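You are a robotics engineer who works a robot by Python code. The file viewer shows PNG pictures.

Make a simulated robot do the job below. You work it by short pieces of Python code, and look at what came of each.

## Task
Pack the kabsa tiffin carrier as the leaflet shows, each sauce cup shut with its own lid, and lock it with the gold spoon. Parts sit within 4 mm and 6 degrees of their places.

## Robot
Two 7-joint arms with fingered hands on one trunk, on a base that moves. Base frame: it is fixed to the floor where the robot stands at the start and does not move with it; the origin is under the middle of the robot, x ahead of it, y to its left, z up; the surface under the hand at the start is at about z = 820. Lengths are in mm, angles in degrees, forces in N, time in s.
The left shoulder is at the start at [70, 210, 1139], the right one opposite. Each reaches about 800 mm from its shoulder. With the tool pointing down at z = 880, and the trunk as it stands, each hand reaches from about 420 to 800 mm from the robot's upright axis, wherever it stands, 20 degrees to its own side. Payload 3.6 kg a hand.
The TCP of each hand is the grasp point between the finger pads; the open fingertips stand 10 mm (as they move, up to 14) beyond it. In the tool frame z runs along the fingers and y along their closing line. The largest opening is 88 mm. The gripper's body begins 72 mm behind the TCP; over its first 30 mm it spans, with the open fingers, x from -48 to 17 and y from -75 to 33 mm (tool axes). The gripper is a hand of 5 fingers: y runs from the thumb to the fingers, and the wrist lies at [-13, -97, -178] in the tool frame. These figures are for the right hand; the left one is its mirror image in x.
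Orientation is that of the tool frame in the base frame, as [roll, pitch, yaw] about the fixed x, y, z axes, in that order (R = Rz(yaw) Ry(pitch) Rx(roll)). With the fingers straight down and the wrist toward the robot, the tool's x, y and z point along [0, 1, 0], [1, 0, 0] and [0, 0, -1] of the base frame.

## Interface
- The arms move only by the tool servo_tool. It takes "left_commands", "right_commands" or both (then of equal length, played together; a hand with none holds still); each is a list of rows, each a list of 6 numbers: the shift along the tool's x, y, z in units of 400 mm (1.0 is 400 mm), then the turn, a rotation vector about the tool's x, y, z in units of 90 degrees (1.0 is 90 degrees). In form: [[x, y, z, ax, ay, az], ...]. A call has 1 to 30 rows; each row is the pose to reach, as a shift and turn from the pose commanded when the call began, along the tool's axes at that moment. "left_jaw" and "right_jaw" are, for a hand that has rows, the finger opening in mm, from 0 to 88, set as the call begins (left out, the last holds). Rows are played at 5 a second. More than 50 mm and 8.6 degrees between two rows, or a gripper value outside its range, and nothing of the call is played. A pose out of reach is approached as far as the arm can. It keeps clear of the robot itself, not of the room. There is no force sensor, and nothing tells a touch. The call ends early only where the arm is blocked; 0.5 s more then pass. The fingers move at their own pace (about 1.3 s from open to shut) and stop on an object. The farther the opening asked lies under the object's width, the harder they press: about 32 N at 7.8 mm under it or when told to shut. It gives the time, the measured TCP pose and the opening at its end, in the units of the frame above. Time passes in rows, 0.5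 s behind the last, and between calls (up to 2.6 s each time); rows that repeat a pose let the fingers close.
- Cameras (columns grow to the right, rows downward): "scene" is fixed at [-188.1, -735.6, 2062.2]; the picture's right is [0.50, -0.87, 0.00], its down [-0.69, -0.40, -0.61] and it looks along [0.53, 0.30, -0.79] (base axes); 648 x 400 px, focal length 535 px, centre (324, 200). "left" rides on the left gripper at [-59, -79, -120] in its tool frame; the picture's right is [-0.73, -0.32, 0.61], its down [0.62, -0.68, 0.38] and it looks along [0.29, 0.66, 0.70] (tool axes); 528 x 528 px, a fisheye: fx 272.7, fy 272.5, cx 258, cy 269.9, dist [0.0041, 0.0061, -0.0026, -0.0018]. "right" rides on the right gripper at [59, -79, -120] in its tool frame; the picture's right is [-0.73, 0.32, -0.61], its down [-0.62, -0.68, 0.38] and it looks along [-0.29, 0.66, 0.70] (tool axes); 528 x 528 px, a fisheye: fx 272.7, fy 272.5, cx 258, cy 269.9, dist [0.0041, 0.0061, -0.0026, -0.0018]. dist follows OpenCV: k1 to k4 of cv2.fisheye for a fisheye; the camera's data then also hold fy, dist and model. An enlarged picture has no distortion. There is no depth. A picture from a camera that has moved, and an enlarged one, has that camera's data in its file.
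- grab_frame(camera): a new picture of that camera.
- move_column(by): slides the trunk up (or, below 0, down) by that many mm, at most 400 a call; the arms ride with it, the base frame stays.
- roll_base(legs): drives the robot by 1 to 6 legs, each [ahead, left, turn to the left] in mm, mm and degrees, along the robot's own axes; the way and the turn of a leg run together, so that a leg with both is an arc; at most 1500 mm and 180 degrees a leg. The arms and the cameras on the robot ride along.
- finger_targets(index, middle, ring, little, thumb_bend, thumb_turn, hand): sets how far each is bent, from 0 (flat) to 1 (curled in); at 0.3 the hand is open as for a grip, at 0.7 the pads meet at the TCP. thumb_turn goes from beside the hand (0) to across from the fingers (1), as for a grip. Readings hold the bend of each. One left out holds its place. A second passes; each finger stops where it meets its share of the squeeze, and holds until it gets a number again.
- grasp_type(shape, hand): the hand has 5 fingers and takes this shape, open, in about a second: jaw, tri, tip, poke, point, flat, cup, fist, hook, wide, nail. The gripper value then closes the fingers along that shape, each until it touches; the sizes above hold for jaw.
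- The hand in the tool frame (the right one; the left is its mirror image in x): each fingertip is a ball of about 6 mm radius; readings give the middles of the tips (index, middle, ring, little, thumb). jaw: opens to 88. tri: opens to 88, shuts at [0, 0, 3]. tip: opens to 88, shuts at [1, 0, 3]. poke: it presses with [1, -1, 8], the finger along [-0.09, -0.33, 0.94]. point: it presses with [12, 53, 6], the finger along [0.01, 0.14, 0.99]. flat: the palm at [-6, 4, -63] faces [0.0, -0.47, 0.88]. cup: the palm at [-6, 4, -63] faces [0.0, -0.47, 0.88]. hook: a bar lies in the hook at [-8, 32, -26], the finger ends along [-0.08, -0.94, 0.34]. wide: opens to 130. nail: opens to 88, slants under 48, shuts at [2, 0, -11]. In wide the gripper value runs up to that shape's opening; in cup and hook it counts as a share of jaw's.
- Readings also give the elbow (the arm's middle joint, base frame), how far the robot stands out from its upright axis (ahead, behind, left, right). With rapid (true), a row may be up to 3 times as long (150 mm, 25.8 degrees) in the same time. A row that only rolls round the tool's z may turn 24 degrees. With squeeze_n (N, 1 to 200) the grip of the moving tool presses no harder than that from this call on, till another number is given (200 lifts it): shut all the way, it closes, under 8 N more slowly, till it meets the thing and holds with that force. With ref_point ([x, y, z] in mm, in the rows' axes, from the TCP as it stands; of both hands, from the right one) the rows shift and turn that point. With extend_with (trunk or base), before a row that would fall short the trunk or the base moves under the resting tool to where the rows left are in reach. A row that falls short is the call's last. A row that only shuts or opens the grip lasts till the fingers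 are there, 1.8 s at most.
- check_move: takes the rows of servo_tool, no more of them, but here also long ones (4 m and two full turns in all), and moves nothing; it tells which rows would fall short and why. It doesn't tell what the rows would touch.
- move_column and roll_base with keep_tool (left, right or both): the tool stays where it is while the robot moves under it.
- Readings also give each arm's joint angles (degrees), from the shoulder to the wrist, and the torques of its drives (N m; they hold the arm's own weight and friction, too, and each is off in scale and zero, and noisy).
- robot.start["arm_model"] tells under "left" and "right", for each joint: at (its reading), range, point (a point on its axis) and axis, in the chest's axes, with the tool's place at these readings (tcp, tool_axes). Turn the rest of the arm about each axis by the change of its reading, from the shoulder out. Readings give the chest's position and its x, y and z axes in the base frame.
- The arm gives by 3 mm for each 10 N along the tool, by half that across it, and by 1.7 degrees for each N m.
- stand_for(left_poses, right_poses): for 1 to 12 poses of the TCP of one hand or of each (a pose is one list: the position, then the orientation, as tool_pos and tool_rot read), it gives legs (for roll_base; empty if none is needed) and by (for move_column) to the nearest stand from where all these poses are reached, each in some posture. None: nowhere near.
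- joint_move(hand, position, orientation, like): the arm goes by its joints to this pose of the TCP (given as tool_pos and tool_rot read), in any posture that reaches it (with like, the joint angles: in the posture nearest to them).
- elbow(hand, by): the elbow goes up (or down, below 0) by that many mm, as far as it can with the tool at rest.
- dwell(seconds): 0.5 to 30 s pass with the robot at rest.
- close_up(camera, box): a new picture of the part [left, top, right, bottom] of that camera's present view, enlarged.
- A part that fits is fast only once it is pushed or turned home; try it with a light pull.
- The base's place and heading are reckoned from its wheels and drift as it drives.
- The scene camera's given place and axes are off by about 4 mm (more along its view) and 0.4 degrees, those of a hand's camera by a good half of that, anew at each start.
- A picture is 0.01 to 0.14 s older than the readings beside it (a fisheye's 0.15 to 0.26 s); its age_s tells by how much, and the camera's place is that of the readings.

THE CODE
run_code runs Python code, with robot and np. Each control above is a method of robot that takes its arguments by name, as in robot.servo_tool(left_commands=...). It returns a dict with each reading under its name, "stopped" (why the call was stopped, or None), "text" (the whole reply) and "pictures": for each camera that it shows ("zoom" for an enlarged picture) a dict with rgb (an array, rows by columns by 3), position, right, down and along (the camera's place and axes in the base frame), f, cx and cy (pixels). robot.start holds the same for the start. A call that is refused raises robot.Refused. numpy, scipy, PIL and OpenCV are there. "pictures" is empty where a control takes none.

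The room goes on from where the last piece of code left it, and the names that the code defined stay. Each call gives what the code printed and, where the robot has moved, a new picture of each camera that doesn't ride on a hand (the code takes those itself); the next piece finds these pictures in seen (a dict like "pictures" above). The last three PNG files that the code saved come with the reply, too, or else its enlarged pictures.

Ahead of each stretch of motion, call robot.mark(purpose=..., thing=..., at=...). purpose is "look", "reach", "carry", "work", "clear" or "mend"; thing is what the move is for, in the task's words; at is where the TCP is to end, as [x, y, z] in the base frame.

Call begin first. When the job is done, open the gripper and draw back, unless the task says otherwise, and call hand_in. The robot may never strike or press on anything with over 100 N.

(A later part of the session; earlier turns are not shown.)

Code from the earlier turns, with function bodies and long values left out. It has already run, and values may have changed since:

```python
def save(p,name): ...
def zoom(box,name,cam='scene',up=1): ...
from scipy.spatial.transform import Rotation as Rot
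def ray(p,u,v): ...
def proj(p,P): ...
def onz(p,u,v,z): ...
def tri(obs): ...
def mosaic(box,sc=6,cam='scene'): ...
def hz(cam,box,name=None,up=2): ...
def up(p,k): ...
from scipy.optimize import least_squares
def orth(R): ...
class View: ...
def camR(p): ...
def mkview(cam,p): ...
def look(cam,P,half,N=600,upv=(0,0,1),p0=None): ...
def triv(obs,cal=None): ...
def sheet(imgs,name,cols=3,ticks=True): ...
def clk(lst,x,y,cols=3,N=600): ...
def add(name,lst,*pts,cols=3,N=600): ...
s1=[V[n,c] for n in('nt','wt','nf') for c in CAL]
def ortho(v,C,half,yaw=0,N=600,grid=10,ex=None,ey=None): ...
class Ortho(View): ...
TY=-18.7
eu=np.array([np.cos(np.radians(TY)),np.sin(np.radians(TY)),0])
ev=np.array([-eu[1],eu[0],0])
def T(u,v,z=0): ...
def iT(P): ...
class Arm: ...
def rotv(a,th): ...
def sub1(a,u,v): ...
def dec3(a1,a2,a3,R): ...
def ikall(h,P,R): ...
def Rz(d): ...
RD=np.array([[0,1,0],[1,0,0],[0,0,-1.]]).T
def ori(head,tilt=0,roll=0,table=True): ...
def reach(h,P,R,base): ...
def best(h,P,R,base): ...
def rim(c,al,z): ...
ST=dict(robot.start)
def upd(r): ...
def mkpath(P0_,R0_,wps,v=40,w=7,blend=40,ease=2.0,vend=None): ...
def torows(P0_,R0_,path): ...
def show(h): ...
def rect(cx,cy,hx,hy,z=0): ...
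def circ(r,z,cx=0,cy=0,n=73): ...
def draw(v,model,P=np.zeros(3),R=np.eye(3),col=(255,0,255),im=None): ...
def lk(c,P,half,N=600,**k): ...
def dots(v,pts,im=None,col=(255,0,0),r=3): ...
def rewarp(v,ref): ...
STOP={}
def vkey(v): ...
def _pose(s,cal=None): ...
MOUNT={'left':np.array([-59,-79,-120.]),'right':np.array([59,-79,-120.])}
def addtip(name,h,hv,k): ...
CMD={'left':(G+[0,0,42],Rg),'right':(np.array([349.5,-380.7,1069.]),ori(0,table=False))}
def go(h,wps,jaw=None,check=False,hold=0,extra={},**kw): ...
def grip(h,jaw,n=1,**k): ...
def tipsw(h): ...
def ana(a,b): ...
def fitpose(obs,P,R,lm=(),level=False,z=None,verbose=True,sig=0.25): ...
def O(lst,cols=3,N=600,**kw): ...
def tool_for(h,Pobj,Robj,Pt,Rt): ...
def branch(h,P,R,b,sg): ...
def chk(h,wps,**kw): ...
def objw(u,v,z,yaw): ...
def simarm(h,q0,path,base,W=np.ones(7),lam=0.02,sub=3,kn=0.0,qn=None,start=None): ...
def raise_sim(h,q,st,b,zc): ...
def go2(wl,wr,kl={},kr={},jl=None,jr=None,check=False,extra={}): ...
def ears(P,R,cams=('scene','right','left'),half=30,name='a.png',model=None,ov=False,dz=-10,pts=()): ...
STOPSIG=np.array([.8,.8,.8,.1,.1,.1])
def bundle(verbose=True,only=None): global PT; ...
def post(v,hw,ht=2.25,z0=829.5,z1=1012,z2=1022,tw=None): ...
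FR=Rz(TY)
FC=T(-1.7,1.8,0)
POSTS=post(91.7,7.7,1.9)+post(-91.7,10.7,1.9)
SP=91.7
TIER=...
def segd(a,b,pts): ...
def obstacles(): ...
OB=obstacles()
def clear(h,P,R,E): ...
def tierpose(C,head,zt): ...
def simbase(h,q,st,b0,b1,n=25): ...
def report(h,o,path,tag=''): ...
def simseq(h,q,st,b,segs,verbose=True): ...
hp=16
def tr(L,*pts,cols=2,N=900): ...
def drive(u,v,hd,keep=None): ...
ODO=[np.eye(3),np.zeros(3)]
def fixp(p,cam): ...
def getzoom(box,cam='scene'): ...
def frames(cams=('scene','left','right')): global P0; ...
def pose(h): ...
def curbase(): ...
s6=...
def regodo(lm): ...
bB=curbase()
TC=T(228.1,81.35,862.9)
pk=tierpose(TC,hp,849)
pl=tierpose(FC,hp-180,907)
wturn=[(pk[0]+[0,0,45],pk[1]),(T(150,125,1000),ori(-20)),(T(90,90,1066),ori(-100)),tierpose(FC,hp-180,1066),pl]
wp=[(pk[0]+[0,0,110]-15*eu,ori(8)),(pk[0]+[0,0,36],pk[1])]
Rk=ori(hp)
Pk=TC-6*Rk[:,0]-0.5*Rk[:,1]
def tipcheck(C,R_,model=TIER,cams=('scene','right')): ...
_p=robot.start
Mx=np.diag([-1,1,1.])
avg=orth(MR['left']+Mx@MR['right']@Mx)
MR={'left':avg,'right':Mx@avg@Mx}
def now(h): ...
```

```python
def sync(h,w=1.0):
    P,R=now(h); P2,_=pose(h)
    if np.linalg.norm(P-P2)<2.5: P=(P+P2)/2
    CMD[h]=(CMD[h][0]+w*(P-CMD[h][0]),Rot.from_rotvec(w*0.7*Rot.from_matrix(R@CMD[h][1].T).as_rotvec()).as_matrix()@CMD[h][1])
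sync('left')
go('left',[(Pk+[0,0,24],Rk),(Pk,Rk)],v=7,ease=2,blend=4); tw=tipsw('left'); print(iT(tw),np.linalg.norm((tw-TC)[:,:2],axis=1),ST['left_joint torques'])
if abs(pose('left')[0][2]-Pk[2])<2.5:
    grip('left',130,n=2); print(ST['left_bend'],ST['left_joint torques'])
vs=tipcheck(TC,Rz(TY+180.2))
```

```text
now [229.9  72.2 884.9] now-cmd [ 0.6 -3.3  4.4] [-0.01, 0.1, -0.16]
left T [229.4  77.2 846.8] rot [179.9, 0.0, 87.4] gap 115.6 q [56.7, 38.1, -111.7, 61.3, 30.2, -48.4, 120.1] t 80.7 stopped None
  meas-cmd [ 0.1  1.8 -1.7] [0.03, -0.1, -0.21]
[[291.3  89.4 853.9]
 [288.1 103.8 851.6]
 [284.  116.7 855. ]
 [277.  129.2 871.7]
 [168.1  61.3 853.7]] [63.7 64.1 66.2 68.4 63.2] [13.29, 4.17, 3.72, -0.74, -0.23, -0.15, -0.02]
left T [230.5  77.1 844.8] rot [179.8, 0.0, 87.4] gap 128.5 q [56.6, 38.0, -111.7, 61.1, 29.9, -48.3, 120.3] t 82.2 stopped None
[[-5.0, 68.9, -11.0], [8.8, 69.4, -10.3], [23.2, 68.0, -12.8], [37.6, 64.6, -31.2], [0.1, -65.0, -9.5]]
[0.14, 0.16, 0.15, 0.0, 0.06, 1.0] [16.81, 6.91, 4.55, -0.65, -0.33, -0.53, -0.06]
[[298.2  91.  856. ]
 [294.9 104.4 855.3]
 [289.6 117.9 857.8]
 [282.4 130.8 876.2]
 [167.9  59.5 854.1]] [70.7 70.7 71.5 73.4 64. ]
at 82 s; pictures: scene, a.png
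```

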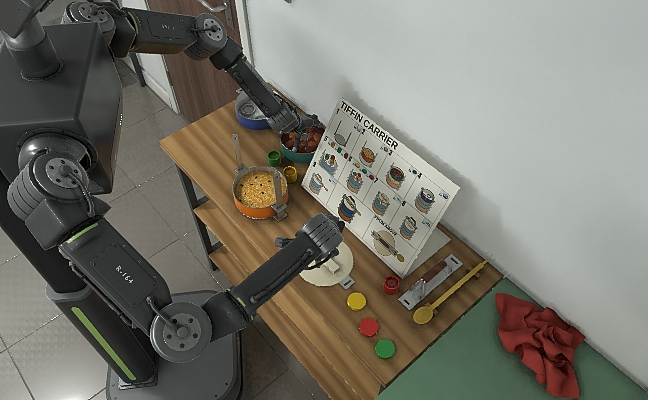

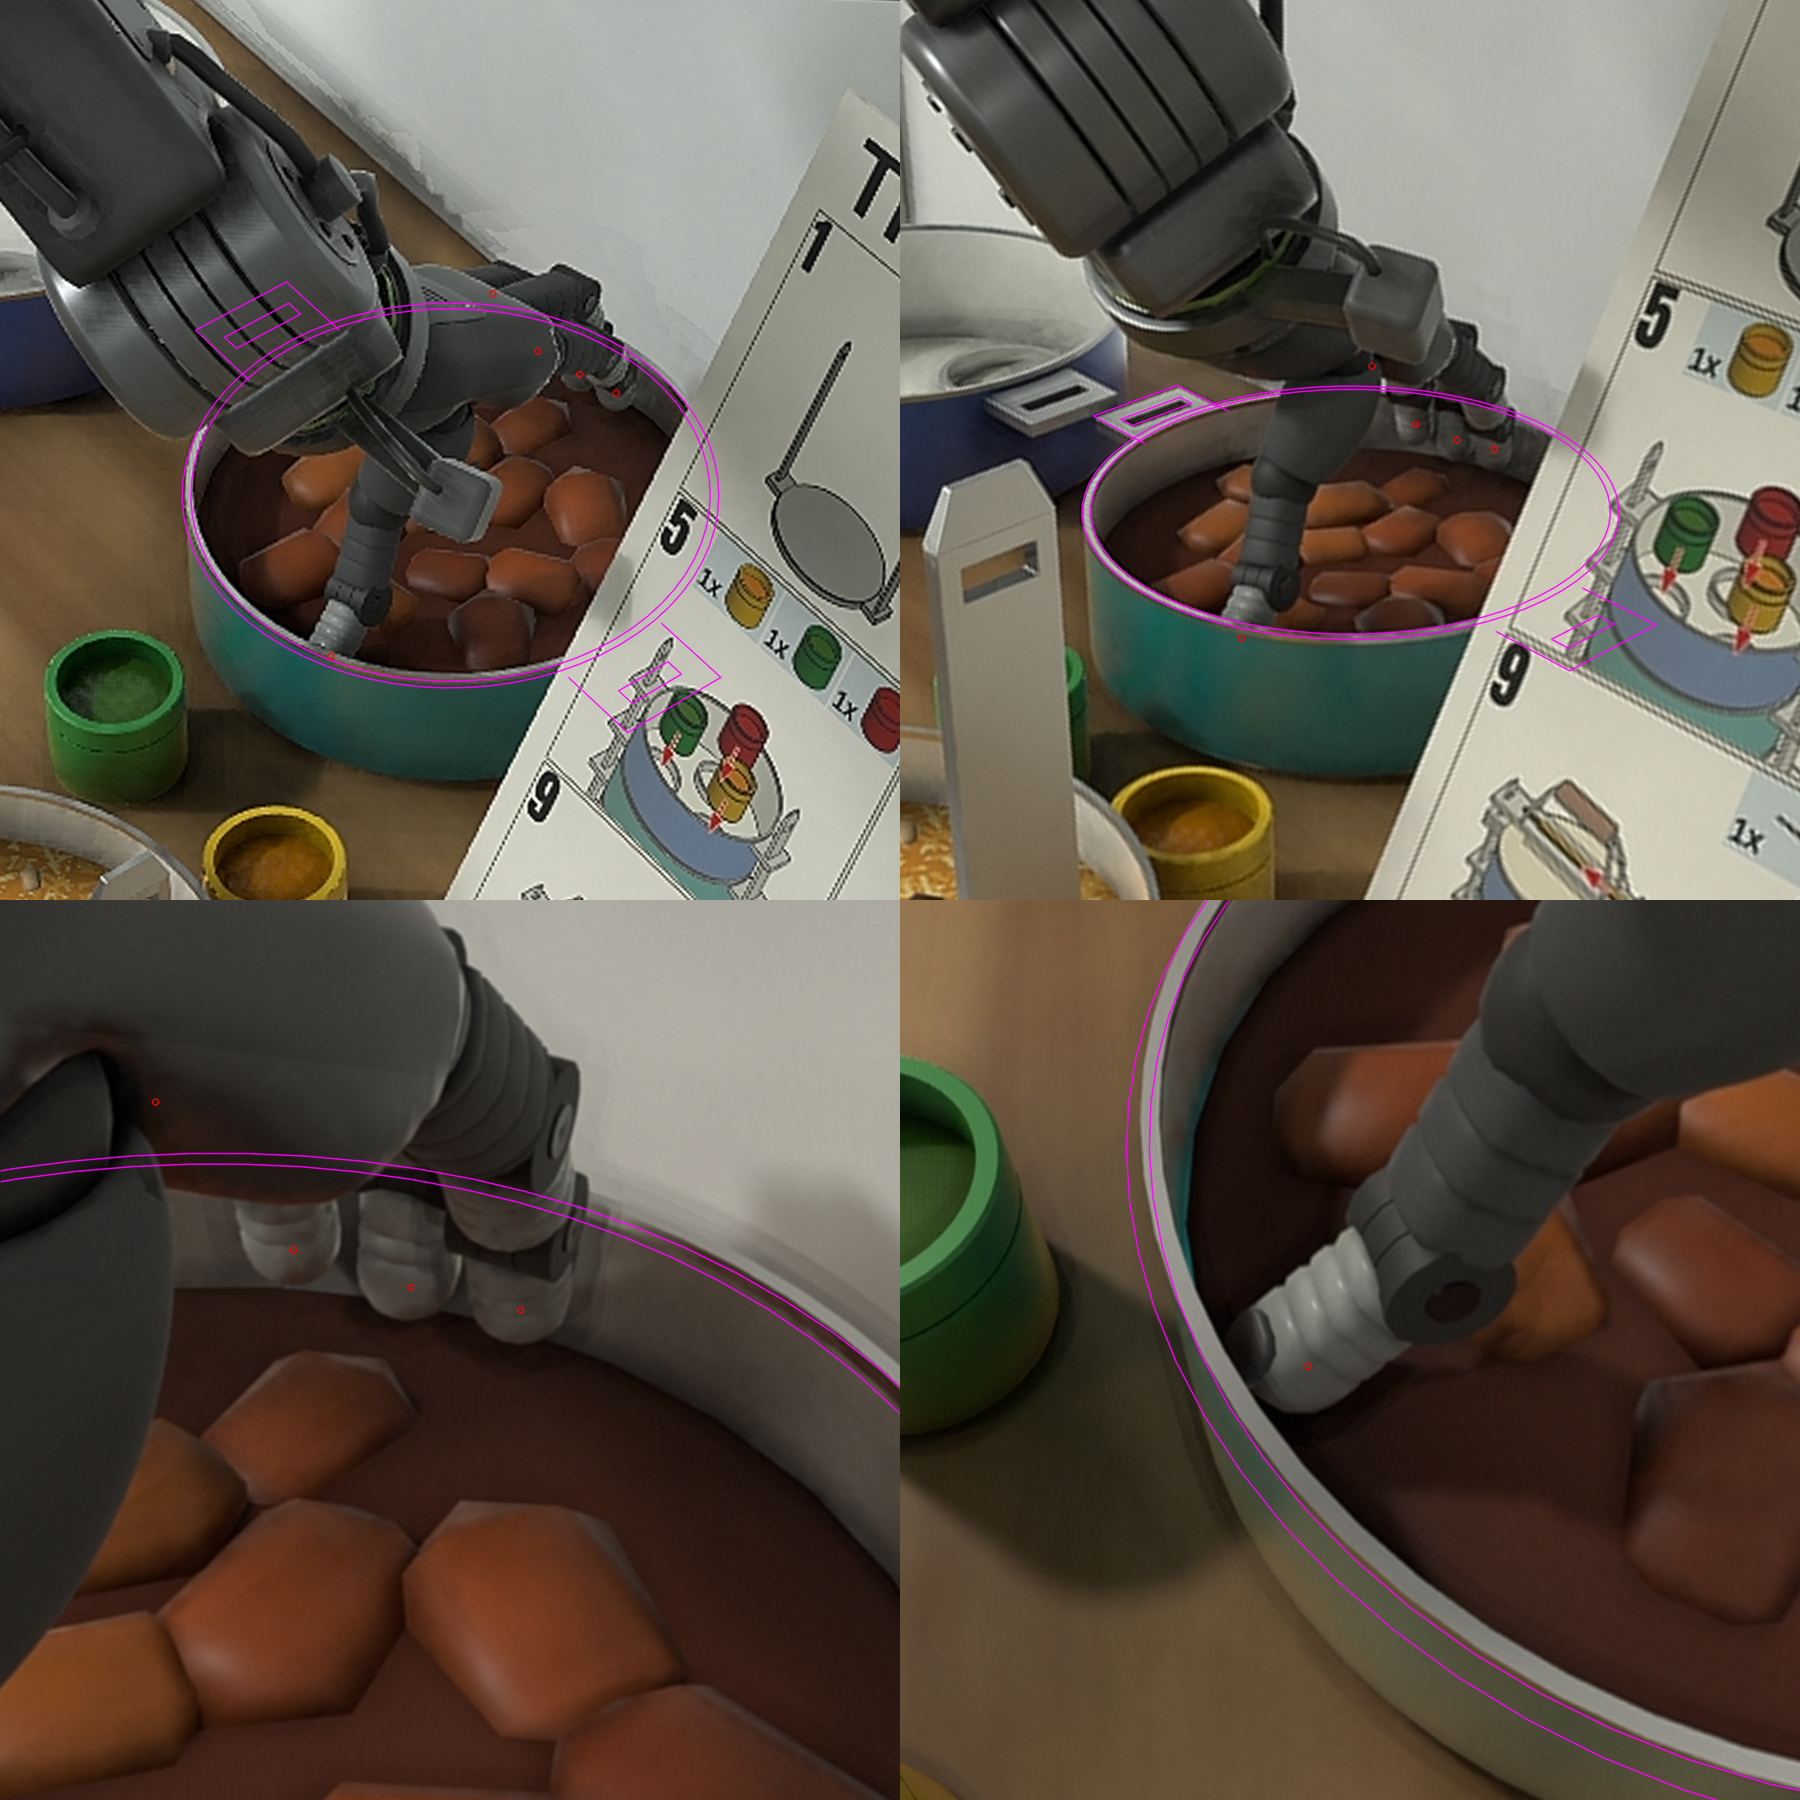

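```python
robot.mark(purpose='carry',thing='stew tier',at=[float(x) for x in pl[0]])
go('left',[(Pk+[0,0,3]-3*ev-1*eu,Rk),(Pk+[0,0,19]-5*ev-4*eu,Rk)],v=4.5,ease=1,blend=3,hold=2); print(ST['left_fingertips'],ST['left_bend'],ST['left_joint torques'])
frames(); Pg=TC+[0,0,19]-3*eu; Rg_=Rz(TY+180)
E=ears(Pg,Rg_,dz=0)
sheet([lk('scene',Pg,130,900),lk('right',Pg,130,900)],'b.png',2)
```

```text
left T [226.1  73.5 863.9] rot [-180.0, 0.0, 87.5] gap 127.7 q [58.7, 40.8, -111.0, 67.5, 29.8, -52.0, 120.0] t 84.4 stopped None
  meas-cmd [ 0.9  3.1 -3.6] [-0.0, 0.0, -0.11]
[[-5.3, 69.7, -11.5], [9.2, 71.0, -11.4], [22.3, 70.3, -13.1], [38.6, 66.1, -32.3], [8.7, -63.2, -9.4]] [0.14, 0.15, 0.13, 0.0, 0.14, 1.0] [17.56, 5.03, 5.92, -0.63, -0.57, -0.65, 0.0]
at 85 s; pictures: scene, a.png, b.png
```

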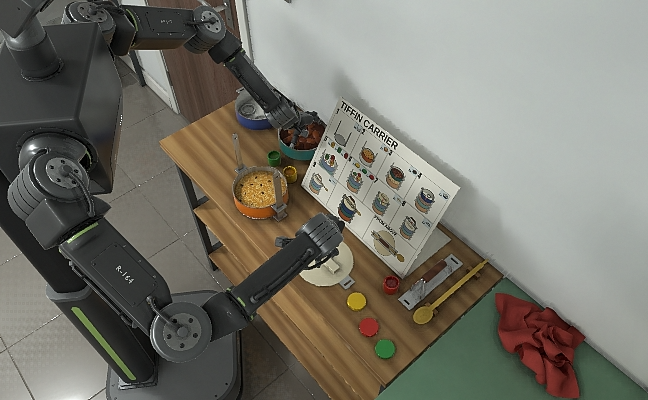

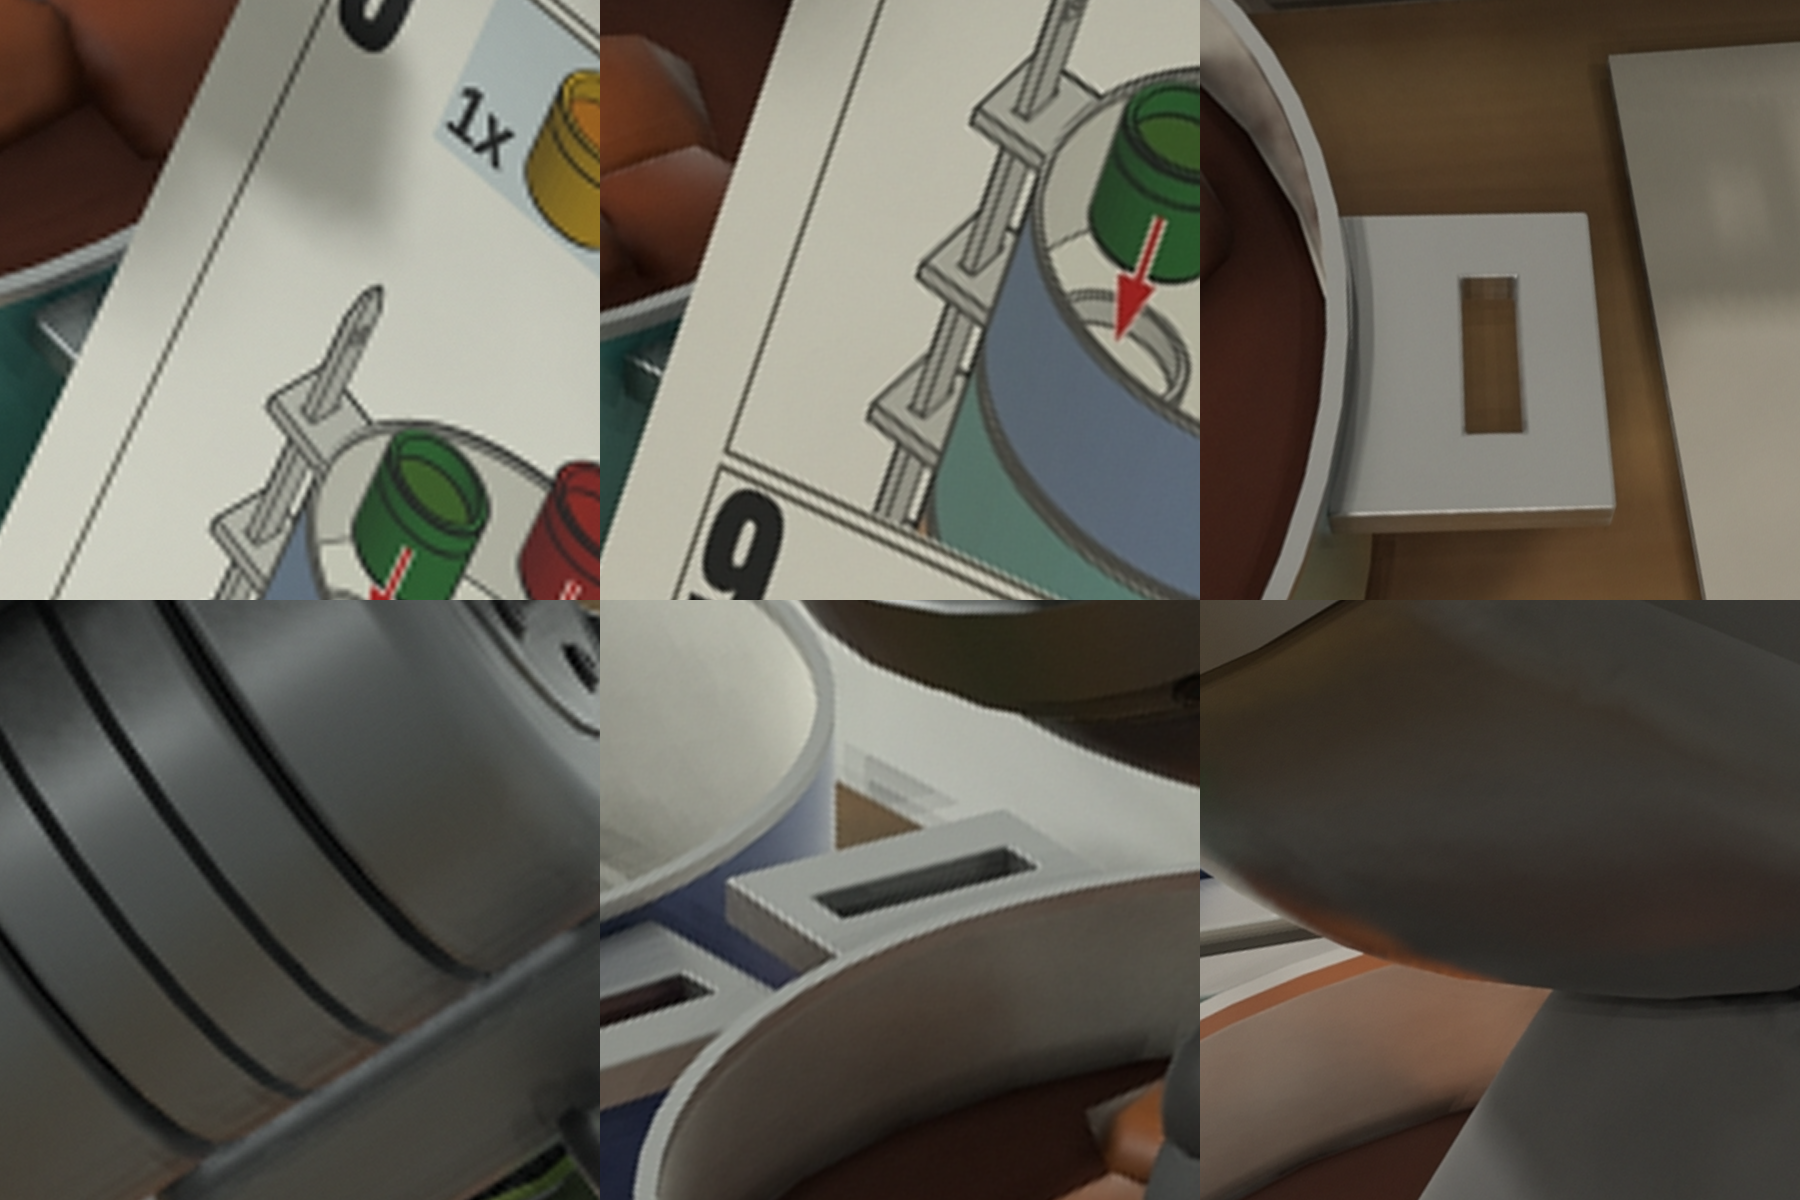

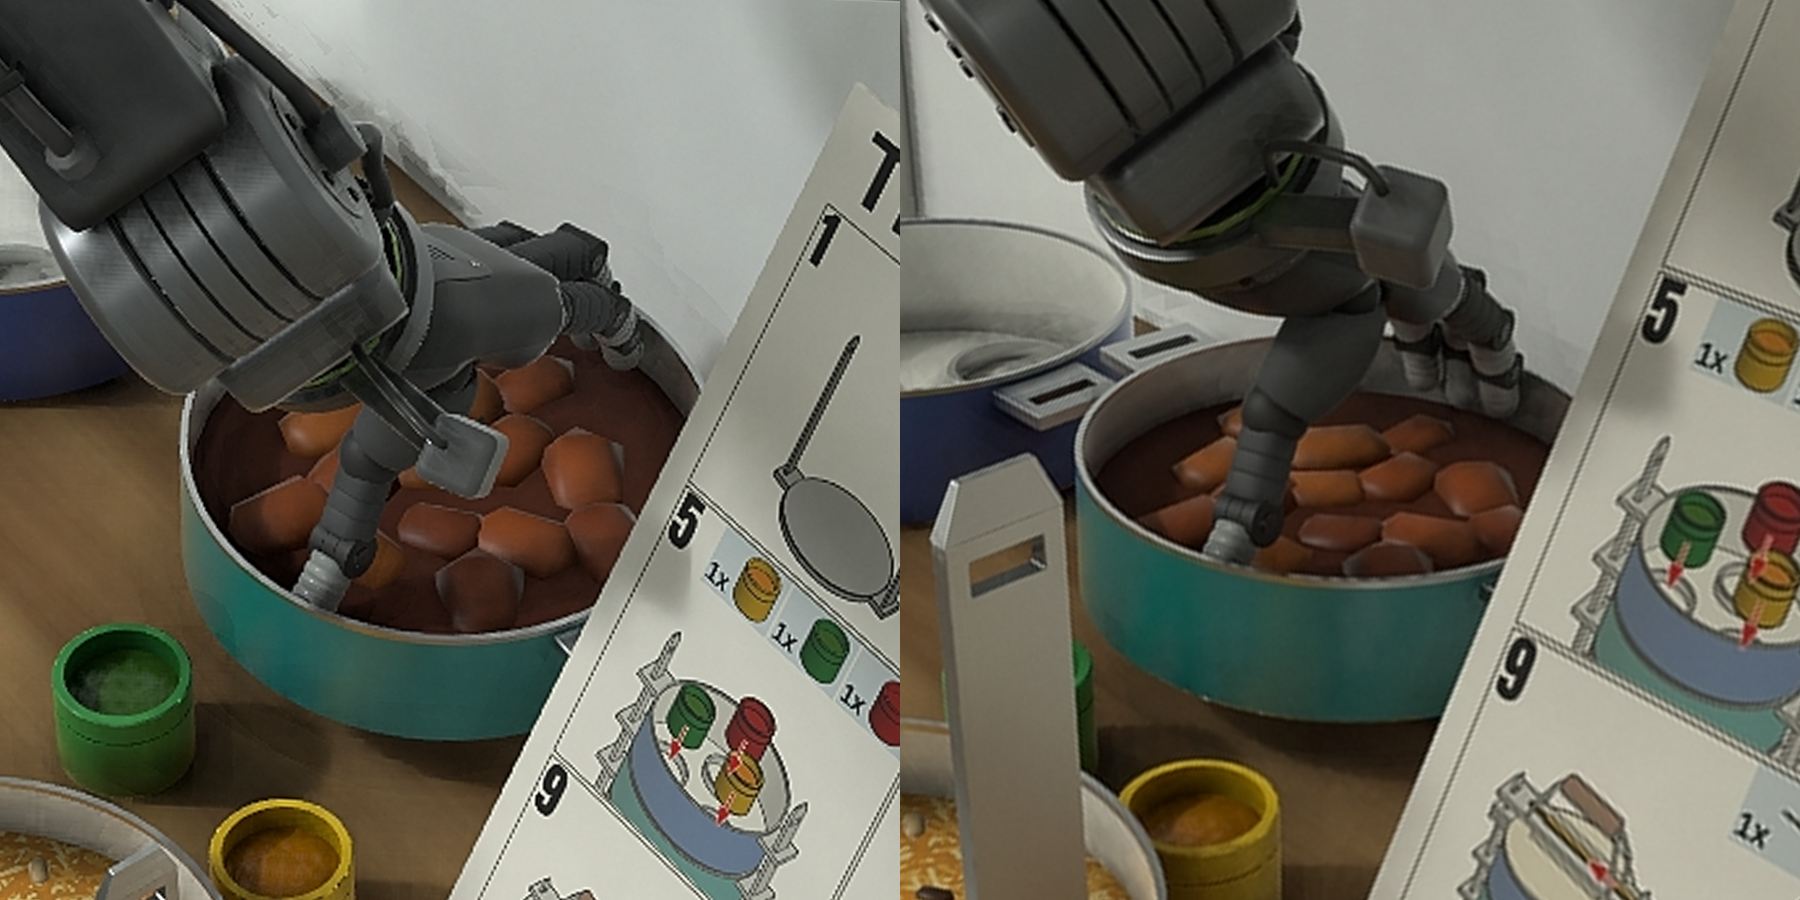

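```python
sync('left')
ob=O(E,nn=[(1587,213)],nf=[(1614,511)],wf=[(727,878)],wn=[(1003,808)])
for m,xy in[((-9,SP-3,0),(1459,277)),((-9,SP+3,0),(1519,275)),((9,SP+3,0),(1527,432)),((9,SP-3,0),(1463,434)),((12,-SP-3,0),(812,897)),((-12,-SP-3,0),(1004,846)),((-12,-SP+3,0),(1039,866)),((12,-SP+3,0),(843,918)),((17,76,0),(40,316)),((17,76,0),(628,361)),((17,76,0),(1335,513))]: ob.append((m,clk(E,*xy)))
Pg,Rg_=fitpose(ob,Pg,Rg_)
print('centre in tool',CMD['left'][1].T@(Pg-CMD['left'][0]))
wturn=[objw(220,84,915,180),objw(155,130,1005,145),objw(95,95,1082,65),objw(-1.7,1.8,1082,0),objw(-1.7,1.8,1045,0)]
wend=[objw(-1.7,1.8,920.5,0)]
print(iT(wend[0][0]),Rot.from_matrix(Rz(-TY)@wend[0][1]@RD.T).as_euler('xyz',degrees=True))
simseq('left',np.array(ST['left_joint angles']),CMD['left'],bB,[('turn',wturn),('down',wend)])
ok=chk('left',wturn+wend,v=40,w=8,blend=[20,40,40,12,1]); print(ok)
```

```text
now [226.2  72.3 863.5] now-cmd [ 0.9  1.9 -4. ] [-0.07, 0.13, -0.17]
pose [226.1  81.9 881.3] roll,pitch,yaw [-2.03, -0.74, 177.37] sd [0.58, 0.43, 0.71, 0.22, 0.39, 0.14] 
 res [-0.2, 0.0, 0.0, -0.5, -0.1, 0.0, -0.0, -0.1, 0.2, 0.0, -0.1, 0.1, 0.1, 0.0, 0.3, -0.0, -0.3, -0.0, 0.3, -0.1, 0.2, 0.1, -0.0, 0.1, -0.1, 0.1, -0.0, -0.1, -0.2, 0.3] [('left', [0.05, -0.45, 0.28, -0.01, -0.01, -0.03]), ('right', [0.67, -0.19, -0.1, 0.02, 0.12, 0.08])]
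centre in tool [  8.6   2.4 -17.6]
[ -2.3  11.4 903.2] [  -2.2    0.  -161.5]
   turn e0 m10(j3) dq18 c(35, ('cam', 'leaf'))
   down e0 m23(j3) dq4 c(38, ('cam', 'post')) [  70.   40. -122.   81.  128.  -49. -112.]
every row is in reach
at 85 s; pictures: scene
```

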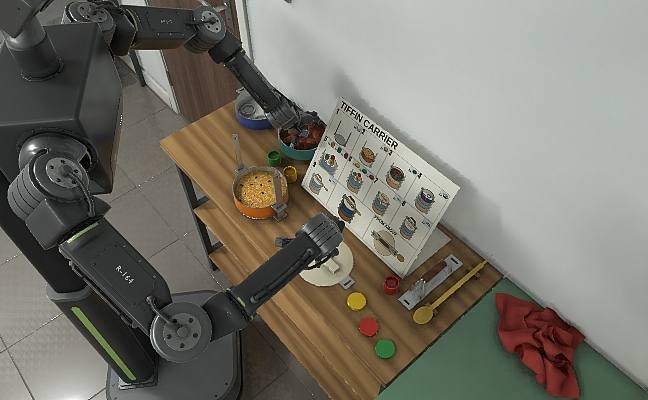

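```python
def objclear(h,Pobj,Robj,pts,path):
    P,R=CMD[h]; loc=(pts@Robj.T+Pobj-P)@R; out={}
    from scipy.spatial import cKDTree
    for n,o in OB.items():
        tr_=cKDTree(o); d=[tr_.query(loc@r.T+p)[0].min() for p,r in path]; out[n]=(round(min(d)),int(np.argmin(d)))
    return out
TP=np.vstack([circ(r,z,n=48) for r,z in((78,4),(78,-18),(78,-41),(55,-41),(30,-41))]+[np.array([[x,s*y,z] for x in(-17,0,17) for y in(80,91,103) for s in(1,-1) for z in(0,-5)],float)])
kw=dict(v=25,w=7,blend=[15,40,40],ease=2)
path=mkpath(*CMD['left'],wturn[:-1],**kw); c_=objclear('left',Pg,Rg_,TP,path); print(len(path),c_)
if min(v[0] for v in c_.values())>=10:
    go('left',wturn[:-1],**kw); print(ST['left_fingertips'])
    if np.linalg.norm(pose('left')[0]-CMD['left'][0])<5:
        go('left',[wturn[-1]],v=12,ease=1.5,hold=1); print(ST['left_fingertips'])
```

```text
30 {'post': (15, 18), 'leaf': (30, 2), 'wall': (34, 0)}
left T [  -3.8   11.1 1062.5] rot [-179.6, 2.3, -89.7] gap 127.7 q [87.2, 54.1, -115.3, 106.1, 121.2, -61.4, -91.9] t 91.2 stopped None
  meas-cmd [-1.5 -0.3 -2.2] [0.22, -0.3, 0.15]
[[-5.3, 69.7, -11.5], [9.1, 72.5, -11.2], [23.5, 70.9, -13.9], [38.6, 66.1, -32.3], [8.8, -63.0, -8.9]]
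left T [  -3.6   10.5 1025.7] rot [-179.6, 2.4, -89.6] gap 127.5 q [82.3, 52.2, -115.3, 102.4, 119.8, -58.8, -94.5] t 92.6 stopped None
  meas-cmd [-1.3 -0.9 -2. ] [0.32, -0.27, 0.25]
[[-5.3, 69.7, -11.5], [9.1, 70.6, -10.3], [23.5, 70.9, -13.9], [38.6, 66.1, -32.3], [8.8, -63.0, -8.9]]
at 93 s; pictures: scene
```

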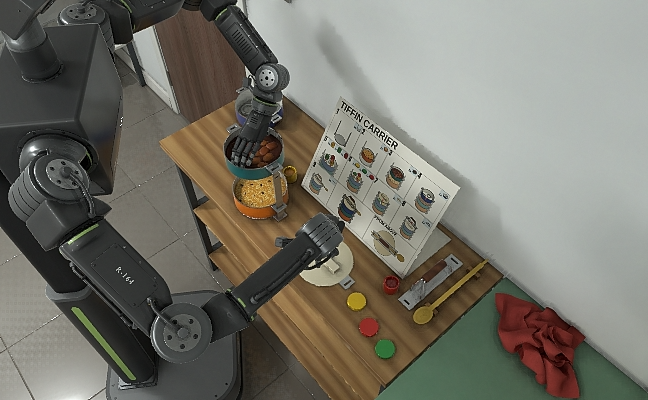

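```python
frames(); Pg=FC+[0,0,1043]; Rg_=FR
E=ears(Pg,Rg_,pts=[PT[k] for k in('nt_near','nt_far','wt_near','wt_far')])
sheet([dots(v,list(PT.values())) if isinstance(v,View) else v for v in (s7:=[lk('right',PT['leaf_tl'],40),lk('right',PT['cn_near'],45),lk('left',PT['nf_near'],40)])],'b.png')
```

```text
Traceback (most recent call last):
  File "code72", line 4
SyntaxError: assignment expression cannot be used in a comprehension iterable expression
at 93 s; pictures: none, as the robot has not moved
```

```python
frames(); Pg=FC+[0,0,1043]; Rg_=FR
E=ears(Pg,Rg_,pts=[PT[k] for k in('nt_near','nt_far','wt_near','wt_far')])
def lmsheet(L,name='b.png',cols=3):
    sheet([dots(v,list(PT.values())) if isinstance(v,View) else v for v in L],name,cols); return L
s7=lmsheet([lk('right',PT['leaf_tl'],40),lk('right',PT['cn_near'],45),lk('left',PT['nf_near'],40)])
```

```text
at 93 s; pictures: a.png, b.png
```

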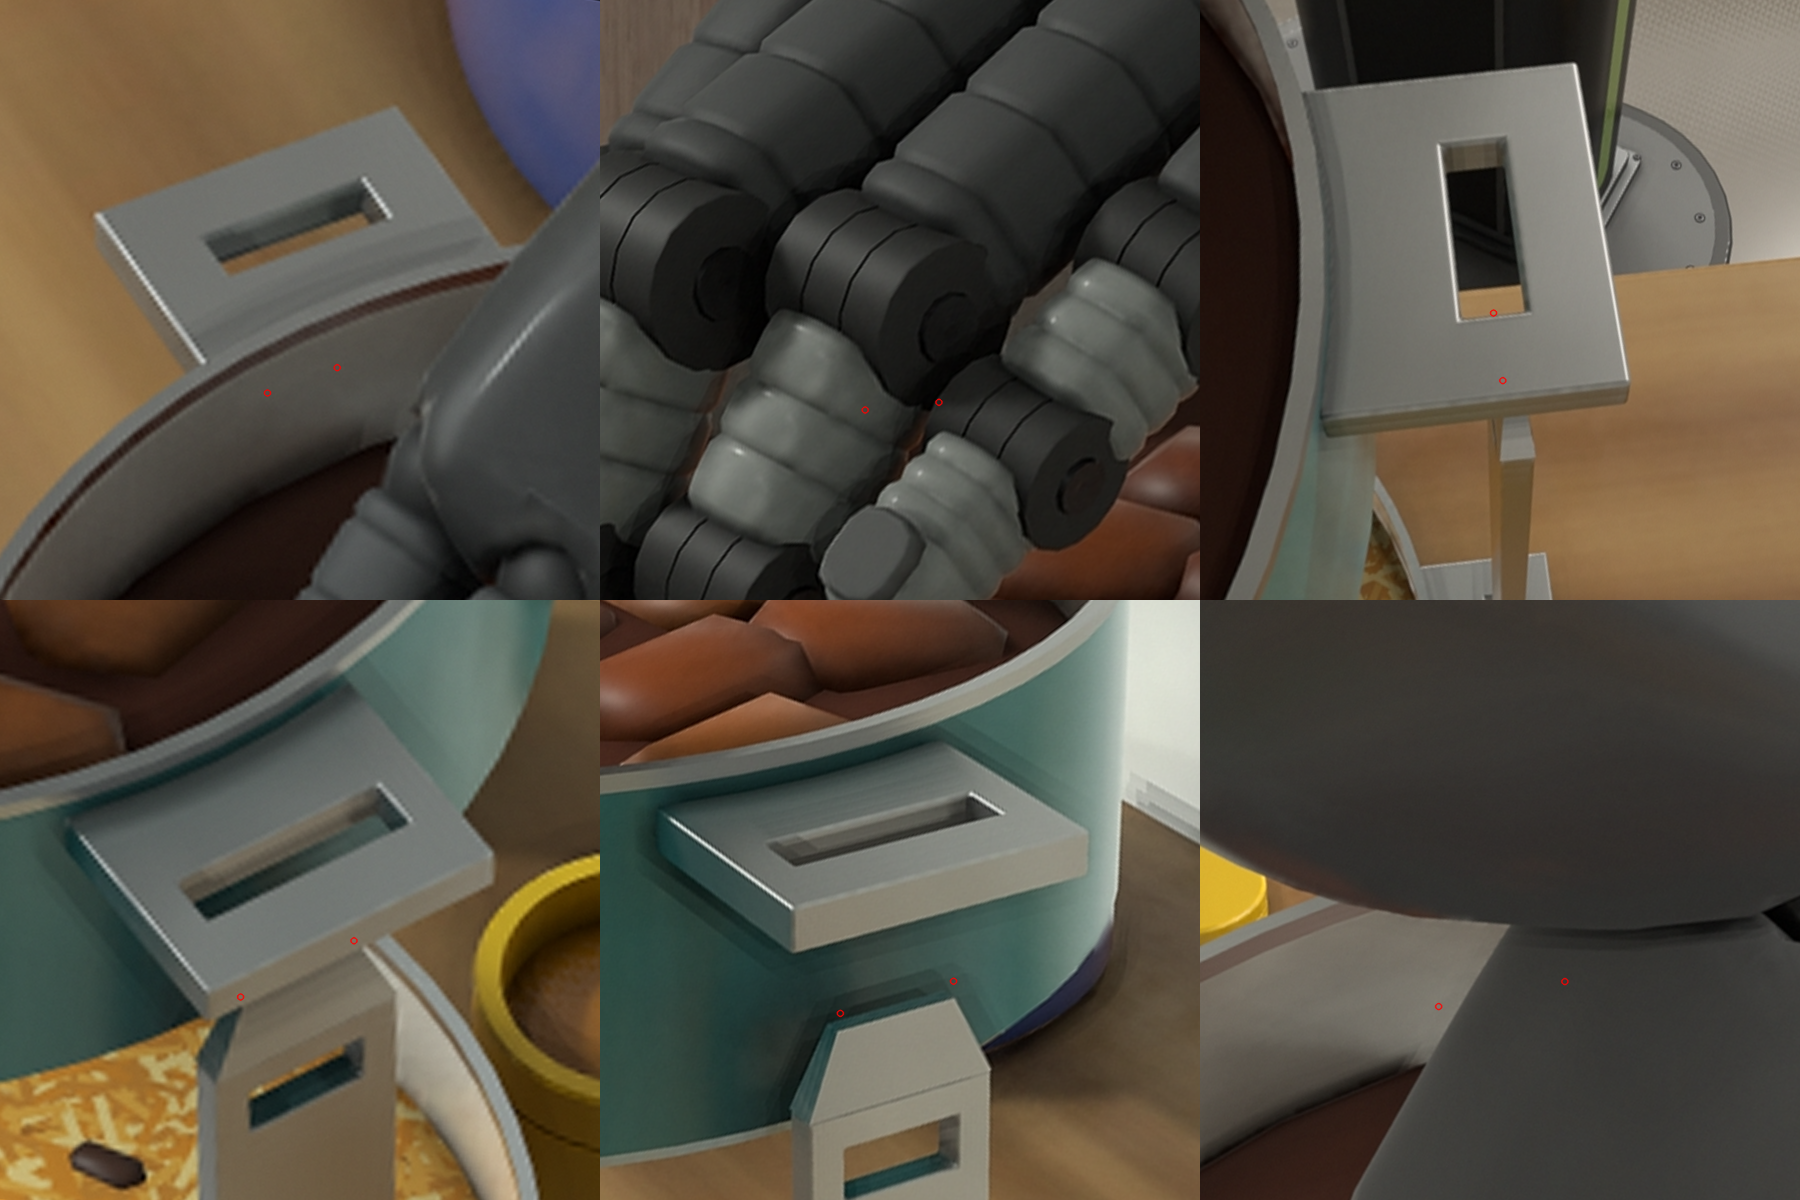

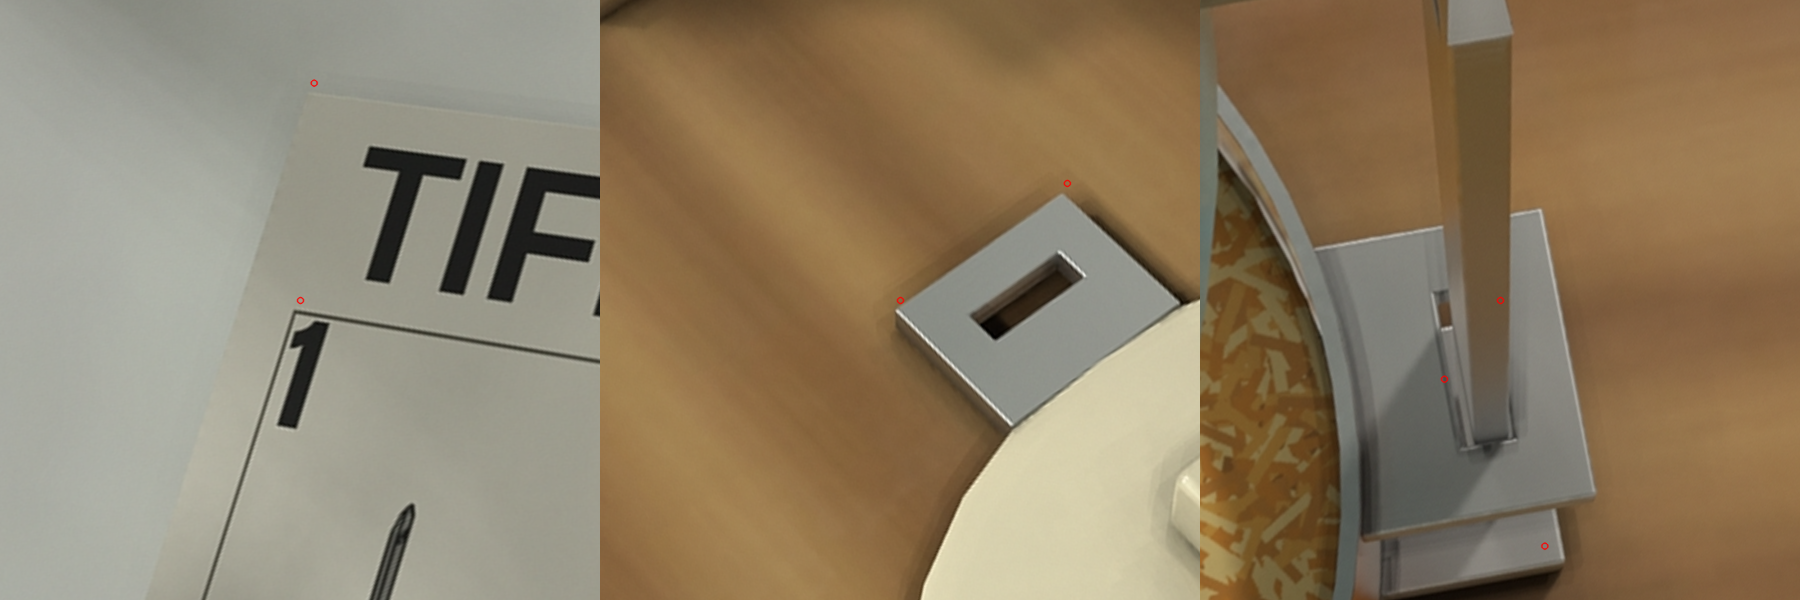

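```python
ob=O(E,nn=[(96,215),(1576,64)],nf=[(396,107),(1629,382)],wn=[(208,993),(795,907)],wf=[(493,857),(1087,831)])
lm=O(s7,leaf_tl=[(294,311)],leaf_top=[(308,95)],cn_near=[(896,310)],cn_far=[(1062,193)],nf_far=[(1564,560)])+O(E,wt_near=[(837,1028)],wt_far=[(952,997)])+[(T(6,93.5,1012.3),clk(E,1517.5,459.5))]
Pg,Rg_=fitpose(ob,Pg,Rg_,lm=lm)
for s_ in(1,-1): print(iT(Pg+Rg_@[0,s_*SP,0]))
```

```text
pose [  -4.1   -1.  1045.4] roll,pitch,yaw [0.88, 0.32, -0.08] sd [0.19, 0.18, 0.24, 0.16, 0.41, 0.07] 
 res [-0.3, -0.2, -0.2, -0.0, -0.1, -0.0, -0.1, 0.4, -0.2, 0.1, -0.2, 0.1, 0.0, -0.2, 0.4, 0.0, 0.2, 0.2, 0.1, 0.0, 0.1, -0.1, 0.2, -0.1, -0.2, -0.1, -0.3, -0.1, -0.5, -0.2, 0.4, -0.4] [('left', [-0.98, -0.6, 1.46, 0.1, -0.17, -0.02]), ('right', [0.56, -0.85, -0.44, -0.02, 0.1, 0.07])]
[  -4.    90.7 1046.8]
[  -4.3  -92.7 1044. ]
at 93 s; pictures: none, as the robot has not moved
```

```python
Pt1,Rt1=tool_for('left',Pg,Rg_,FC+[0,0,1036],FR); Pt2,_=tool_for('left',Pg,Rg_,FC+[0,0,1008],FR); Pt3,_=tool_for('left',Pg,Rg_,FC+[0,0,920.5],FR)
go('left',[(Pt1,Rt1),(Pt2,Rt1)],v=5,ease=1.5,blend=3); print(ST['left_fingertips'])
frames(); E=ears(FC+[0,0,1008],FR,ov=True,dz=5)
```

```text
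left T [ -0.1  11.7 989.3] rot [-179.6, 1.3, -89.5] gap 127.4 q [77.5, 50.0, -116.1, 97.5, 119.7, -55.1, -99.5] t 94.9 stopped None
  meas-cmd [-0.3 -2.1 -0.9] [0.16, -0.3, 0.28]
[[-5.3, 69.7, -11.5], [9.1, 70.6, -10.3], [23.5, 70.9, -13.9], [38.6, 66.1, -32.3], [8.8, -63.0, -8.9]]
at 95 s; pictures: scene, a.png
```

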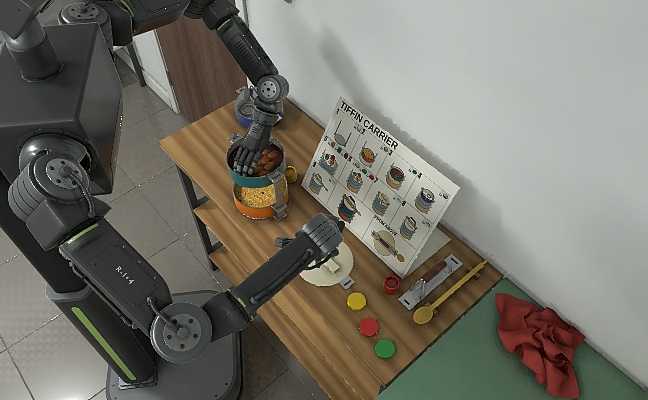

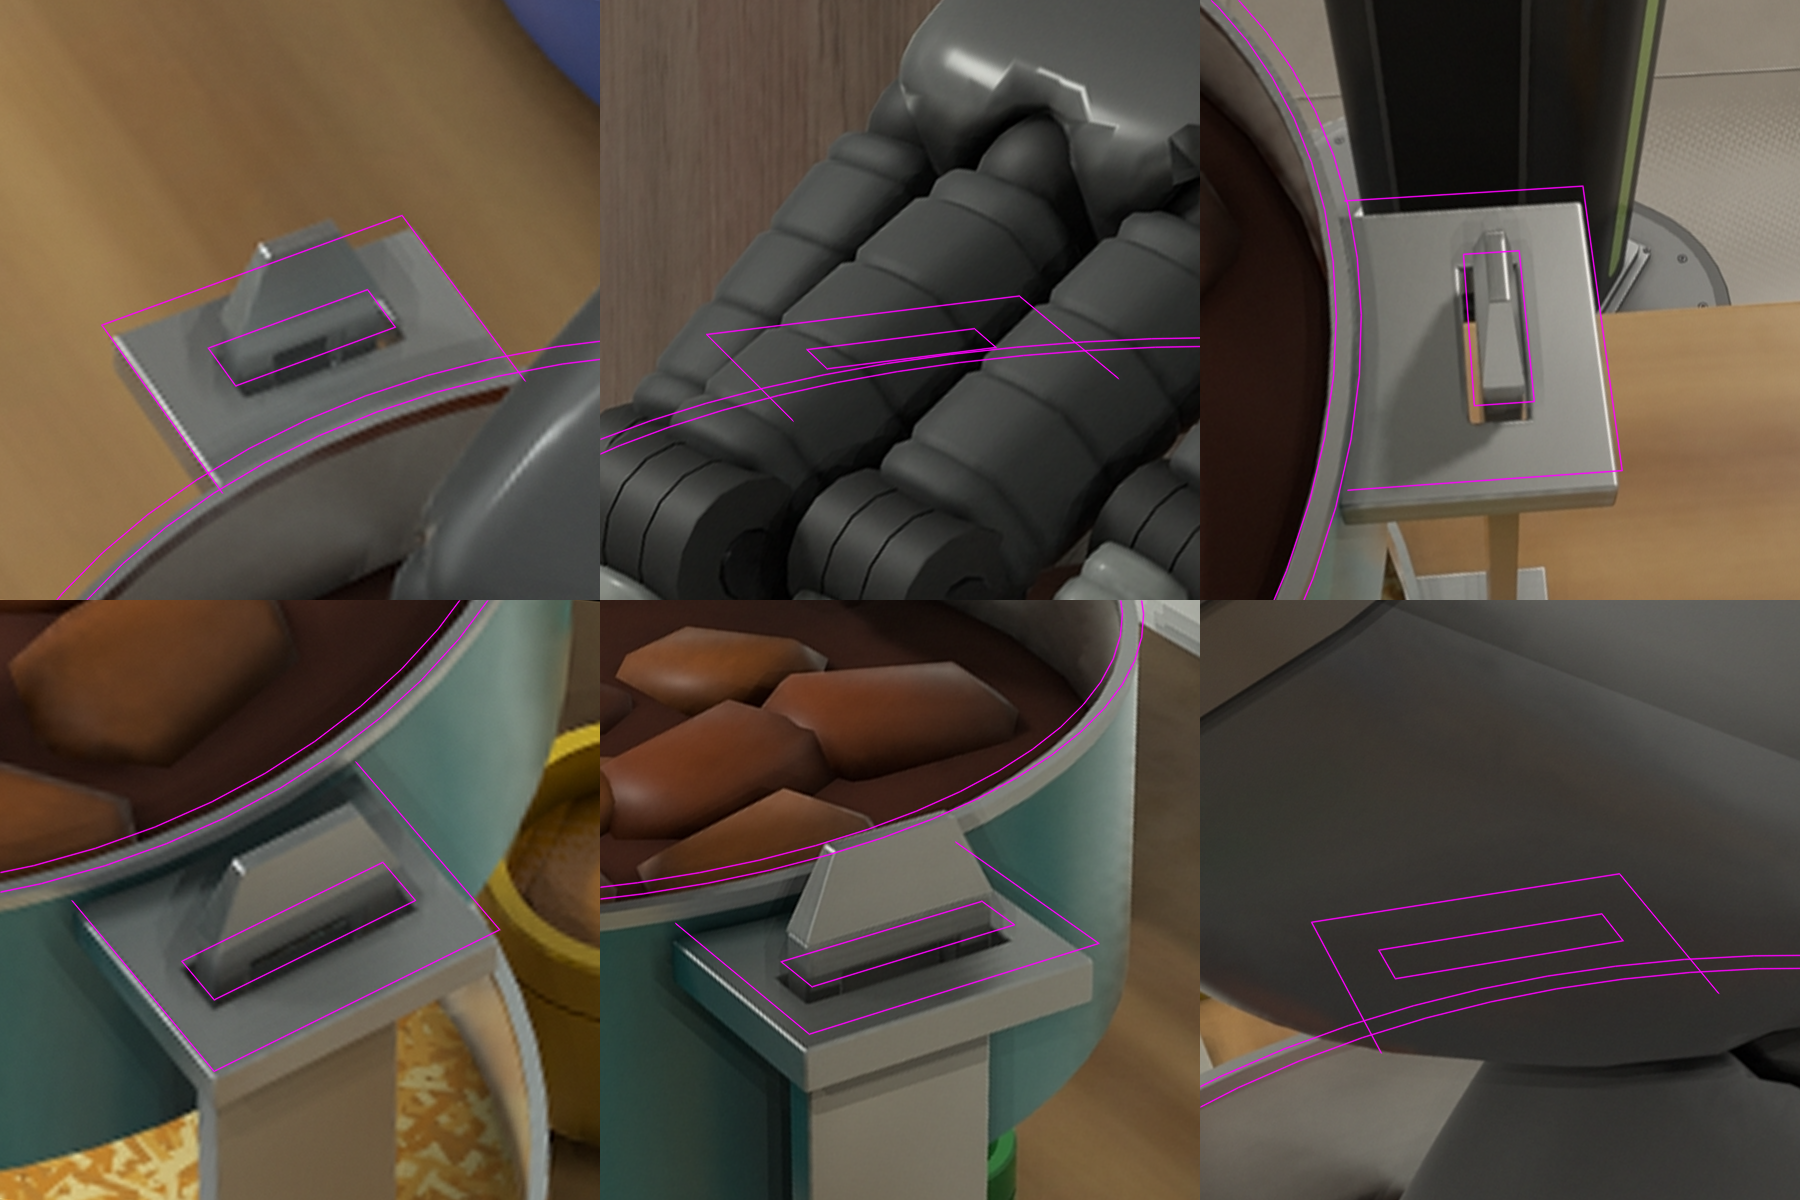

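```python
go('left',[(Pt3+0.6*ev-0.3*eu+[0,0,12],Rt1),(Pt3+0.6*ev-0.3*eu+[0,0,0.5],Rt1)],v=11,ease=3.5,blend=3,hold=1); print(ST['left_fingertips'],ST['left_joint torques'])
def stackview(z,model=None,half=115):
    frames(); vs=[lk('scene',FC+[0,0,z-15],half,900),lk('right',FC+[0,0,z-15],half,900)]
    sheet([draw(v,POSTS,FC,FR,(0,255,255),draw(v,model or TIER,FC+[0,0,z],FR)) for v in vs],'a.png',2); return vs
vs=stackview(920.5)
```

```text
left T [ -0.8  13.3 904.5] rot [-179.8, 0.7, -89.2] gap 128.1 q [65.3, 43.0, -114.2, 82.3, 121.5, -51.3, -109.8] t 98.1 stopped None
  meas-cmd [-0.6 -1.1  1.3] [-0.47, -0.3, 0.58]
[[-5.6, 69.6, -12.6], [9.1, 70.6, -10.3], [21.8, 70.5, -15.0], [38.6, 66.1, -32.3], [8.8, -63.0, -8.9]] [10.74, 3.47, 3.66, -0.55, -0.37, 0.31, -0.28]
at 98 s; pictures: scene, a.png
```

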